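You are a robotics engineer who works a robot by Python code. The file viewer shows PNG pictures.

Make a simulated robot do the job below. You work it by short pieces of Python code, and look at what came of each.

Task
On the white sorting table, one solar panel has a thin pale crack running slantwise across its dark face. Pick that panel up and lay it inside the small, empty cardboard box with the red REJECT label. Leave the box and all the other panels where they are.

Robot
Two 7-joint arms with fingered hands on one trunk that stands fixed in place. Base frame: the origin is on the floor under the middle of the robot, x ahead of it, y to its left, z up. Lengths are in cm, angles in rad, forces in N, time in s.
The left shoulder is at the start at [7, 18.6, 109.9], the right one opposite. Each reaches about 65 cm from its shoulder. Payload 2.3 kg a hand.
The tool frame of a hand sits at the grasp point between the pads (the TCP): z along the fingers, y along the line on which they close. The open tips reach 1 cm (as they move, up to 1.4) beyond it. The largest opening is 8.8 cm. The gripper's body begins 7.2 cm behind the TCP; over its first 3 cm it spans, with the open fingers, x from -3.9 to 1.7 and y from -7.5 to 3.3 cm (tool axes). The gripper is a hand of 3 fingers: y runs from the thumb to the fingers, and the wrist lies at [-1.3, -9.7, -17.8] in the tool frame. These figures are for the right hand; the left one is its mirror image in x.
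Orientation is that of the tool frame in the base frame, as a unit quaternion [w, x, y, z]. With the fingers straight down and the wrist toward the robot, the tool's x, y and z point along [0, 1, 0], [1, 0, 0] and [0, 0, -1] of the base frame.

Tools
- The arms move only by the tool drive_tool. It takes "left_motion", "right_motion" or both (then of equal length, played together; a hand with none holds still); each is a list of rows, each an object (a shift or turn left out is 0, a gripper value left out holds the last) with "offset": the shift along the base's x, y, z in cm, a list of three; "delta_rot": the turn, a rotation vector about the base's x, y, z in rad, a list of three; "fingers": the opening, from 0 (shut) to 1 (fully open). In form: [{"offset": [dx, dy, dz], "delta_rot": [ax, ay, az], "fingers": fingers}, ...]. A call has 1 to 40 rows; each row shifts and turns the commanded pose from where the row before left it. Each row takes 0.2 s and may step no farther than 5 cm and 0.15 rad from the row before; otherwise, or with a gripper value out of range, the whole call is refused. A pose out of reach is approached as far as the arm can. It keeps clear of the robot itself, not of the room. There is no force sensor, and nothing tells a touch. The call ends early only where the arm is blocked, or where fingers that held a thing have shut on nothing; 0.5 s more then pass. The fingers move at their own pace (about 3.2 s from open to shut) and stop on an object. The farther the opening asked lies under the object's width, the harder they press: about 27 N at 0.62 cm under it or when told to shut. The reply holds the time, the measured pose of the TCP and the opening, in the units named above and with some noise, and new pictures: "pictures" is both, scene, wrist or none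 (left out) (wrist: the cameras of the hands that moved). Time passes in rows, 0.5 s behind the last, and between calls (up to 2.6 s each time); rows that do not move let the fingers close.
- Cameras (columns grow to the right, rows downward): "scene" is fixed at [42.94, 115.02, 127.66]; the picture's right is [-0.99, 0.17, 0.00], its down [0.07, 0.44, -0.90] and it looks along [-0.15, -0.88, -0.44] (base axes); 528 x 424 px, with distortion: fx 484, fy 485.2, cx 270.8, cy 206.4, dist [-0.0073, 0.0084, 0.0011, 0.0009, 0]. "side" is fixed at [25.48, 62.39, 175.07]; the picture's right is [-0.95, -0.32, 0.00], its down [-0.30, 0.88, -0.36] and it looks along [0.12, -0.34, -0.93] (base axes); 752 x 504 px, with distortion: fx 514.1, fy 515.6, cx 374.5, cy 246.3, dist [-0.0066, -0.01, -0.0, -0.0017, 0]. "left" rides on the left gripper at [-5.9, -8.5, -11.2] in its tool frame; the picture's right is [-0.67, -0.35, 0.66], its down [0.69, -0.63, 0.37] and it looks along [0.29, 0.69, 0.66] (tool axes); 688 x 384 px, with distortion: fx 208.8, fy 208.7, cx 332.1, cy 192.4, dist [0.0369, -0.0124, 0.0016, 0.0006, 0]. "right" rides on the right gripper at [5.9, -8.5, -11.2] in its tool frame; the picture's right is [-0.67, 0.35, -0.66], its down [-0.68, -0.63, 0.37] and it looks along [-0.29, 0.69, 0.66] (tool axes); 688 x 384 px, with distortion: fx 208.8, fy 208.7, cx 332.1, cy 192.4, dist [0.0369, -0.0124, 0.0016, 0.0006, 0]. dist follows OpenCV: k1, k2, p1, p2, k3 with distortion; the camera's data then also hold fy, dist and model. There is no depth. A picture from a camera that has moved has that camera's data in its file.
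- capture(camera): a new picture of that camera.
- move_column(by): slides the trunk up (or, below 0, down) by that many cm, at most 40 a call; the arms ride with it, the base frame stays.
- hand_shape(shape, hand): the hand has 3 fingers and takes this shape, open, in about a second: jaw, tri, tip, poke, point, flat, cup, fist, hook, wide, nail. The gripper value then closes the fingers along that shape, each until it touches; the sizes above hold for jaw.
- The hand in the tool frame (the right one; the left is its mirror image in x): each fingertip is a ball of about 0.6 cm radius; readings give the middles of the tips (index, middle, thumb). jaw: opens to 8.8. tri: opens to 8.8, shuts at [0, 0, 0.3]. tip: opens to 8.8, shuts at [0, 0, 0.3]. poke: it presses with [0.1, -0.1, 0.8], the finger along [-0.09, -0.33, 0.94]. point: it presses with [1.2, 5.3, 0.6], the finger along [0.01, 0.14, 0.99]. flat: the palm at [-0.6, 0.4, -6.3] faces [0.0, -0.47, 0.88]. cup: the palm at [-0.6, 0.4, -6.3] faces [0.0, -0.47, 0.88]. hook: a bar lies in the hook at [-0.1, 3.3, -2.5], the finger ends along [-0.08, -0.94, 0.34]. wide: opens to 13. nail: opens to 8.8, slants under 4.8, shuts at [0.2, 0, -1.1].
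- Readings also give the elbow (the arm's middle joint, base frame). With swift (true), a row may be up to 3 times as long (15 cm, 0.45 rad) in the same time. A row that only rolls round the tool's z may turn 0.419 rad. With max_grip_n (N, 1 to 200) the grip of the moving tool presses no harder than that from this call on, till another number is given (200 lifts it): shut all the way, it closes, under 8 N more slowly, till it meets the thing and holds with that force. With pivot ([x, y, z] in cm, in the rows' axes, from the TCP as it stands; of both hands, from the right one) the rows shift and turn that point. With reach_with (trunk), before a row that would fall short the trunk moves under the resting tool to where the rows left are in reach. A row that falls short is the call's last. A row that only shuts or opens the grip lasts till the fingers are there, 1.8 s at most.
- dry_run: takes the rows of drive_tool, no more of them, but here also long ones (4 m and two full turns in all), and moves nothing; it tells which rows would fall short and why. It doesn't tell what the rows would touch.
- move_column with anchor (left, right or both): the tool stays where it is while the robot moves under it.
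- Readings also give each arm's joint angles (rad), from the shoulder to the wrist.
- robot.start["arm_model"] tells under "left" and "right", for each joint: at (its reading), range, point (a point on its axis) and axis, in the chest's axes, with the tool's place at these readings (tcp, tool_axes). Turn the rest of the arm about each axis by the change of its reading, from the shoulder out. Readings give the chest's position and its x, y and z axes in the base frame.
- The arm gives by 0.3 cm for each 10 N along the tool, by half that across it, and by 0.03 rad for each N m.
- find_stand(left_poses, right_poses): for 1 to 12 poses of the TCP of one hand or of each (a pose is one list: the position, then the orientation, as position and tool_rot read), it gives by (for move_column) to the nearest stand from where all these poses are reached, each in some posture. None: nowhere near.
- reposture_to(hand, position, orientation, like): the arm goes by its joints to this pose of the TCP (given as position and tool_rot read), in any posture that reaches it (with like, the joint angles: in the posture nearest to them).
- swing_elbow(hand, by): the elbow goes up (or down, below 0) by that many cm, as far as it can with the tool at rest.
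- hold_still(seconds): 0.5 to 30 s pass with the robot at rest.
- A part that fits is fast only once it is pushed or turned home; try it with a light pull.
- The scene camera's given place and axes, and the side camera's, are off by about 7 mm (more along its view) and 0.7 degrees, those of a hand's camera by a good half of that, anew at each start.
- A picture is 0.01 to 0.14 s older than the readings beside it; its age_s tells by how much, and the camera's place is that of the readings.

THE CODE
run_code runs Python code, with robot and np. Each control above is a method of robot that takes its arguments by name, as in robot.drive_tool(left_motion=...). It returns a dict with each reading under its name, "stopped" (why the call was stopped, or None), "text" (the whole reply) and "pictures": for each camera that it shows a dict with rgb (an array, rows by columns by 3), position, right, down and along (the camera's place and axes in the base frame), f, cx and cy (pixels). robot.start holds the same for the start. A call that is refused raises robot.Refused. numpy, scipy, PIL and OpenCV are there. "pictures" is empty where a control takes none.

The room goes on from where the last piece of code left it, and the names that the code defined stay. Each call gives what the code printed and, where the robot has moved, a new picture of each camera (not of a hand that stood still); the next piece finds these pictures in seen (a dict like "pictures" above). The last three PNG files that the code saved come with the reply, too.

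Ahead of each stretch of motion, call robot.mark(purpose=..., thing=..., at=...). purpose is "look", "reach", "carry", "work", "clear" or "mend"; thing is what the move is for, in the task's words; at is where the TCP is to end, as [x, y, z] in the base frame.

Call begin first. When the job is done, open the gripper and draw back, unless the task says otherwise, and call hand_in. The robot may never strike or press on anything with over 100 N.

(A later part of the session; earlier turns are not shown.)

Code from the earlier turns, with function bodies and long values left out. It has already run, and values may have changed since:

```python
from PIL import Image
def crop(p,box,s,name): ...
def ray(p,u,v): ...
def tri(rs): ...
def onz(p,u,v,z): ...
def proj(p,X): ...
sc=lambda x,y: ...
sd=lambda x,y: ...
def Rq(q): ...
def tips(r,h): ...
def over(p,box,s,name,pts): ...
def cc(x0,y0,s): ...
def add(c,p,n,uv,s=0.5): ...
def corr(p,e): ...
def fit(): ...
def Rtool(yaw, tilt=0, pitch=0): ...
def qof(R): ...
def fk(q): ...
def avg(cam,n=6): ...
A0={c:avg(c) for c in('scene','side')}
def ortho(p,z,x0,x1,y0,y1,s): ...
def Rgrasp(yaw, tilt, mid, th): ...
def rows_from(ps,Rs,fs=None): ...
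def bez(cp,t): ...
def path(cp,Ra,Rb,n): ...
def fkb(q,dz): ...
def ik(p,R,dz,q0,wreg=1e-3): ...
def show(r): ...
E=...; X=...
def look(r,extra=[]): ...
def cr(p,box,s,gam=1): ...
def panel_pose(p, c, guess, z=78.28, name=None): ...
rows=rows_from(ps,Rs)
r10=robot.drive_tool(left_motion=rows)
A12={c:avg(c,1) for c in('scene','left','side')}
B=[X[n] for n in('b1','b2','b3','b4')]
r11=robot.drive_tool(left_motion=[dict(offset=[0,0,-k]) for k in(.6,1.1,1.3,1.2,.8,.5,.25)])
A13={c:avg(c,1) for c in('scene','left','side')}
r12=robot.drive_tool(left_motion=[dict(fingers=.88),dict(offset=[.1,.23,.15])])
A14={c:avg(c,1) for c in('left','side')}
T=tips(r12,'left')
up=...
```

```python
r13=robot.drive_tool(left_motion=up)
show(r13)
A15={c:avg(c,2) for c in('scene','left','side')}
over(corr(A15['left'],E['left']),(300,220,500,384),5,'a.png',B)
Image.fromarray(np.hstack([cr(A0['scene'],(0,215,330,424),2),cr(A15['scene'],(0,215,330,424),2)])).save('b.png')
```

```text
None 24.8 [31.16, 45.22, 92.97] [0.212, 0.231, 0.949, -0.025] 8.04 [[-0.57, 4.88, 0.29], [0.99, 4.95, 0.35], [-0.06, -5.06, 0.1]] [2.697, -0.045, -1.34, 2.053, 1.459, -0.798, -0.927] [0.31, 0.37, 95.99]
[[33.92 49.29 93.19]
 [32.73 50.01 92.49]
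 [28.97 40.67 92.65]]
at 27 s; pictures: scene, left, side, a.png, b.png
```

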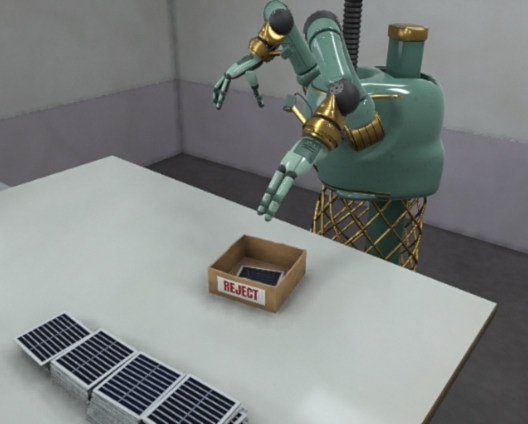

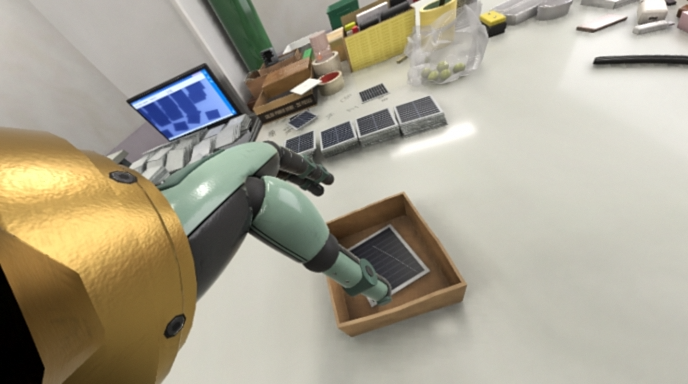

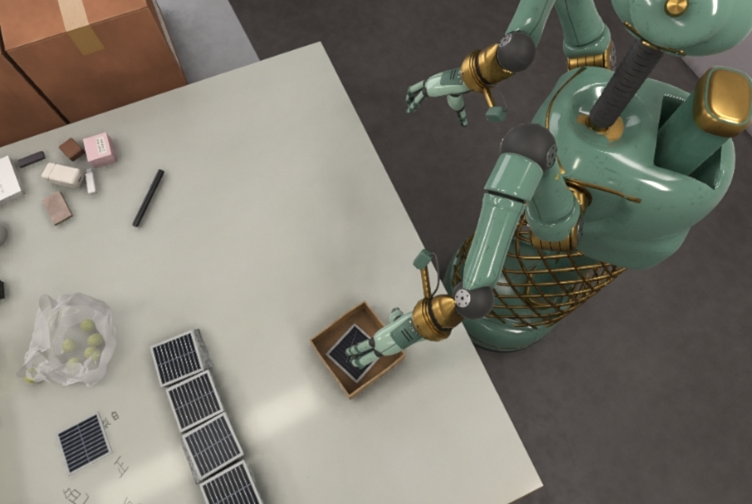

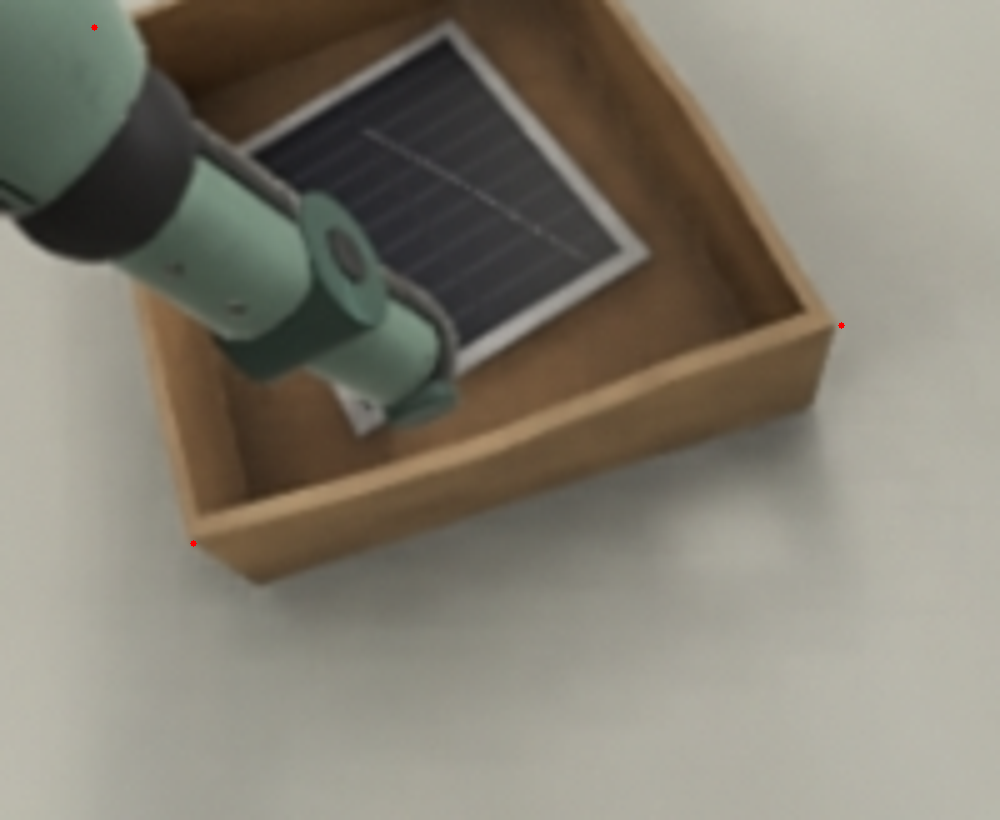

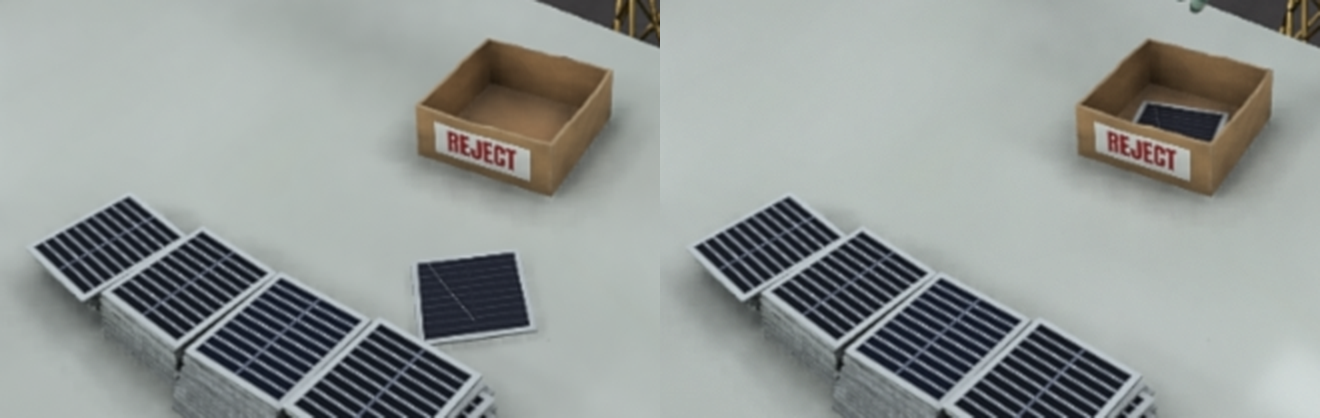

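Request:
hand_in()

```text
Handed in.
```

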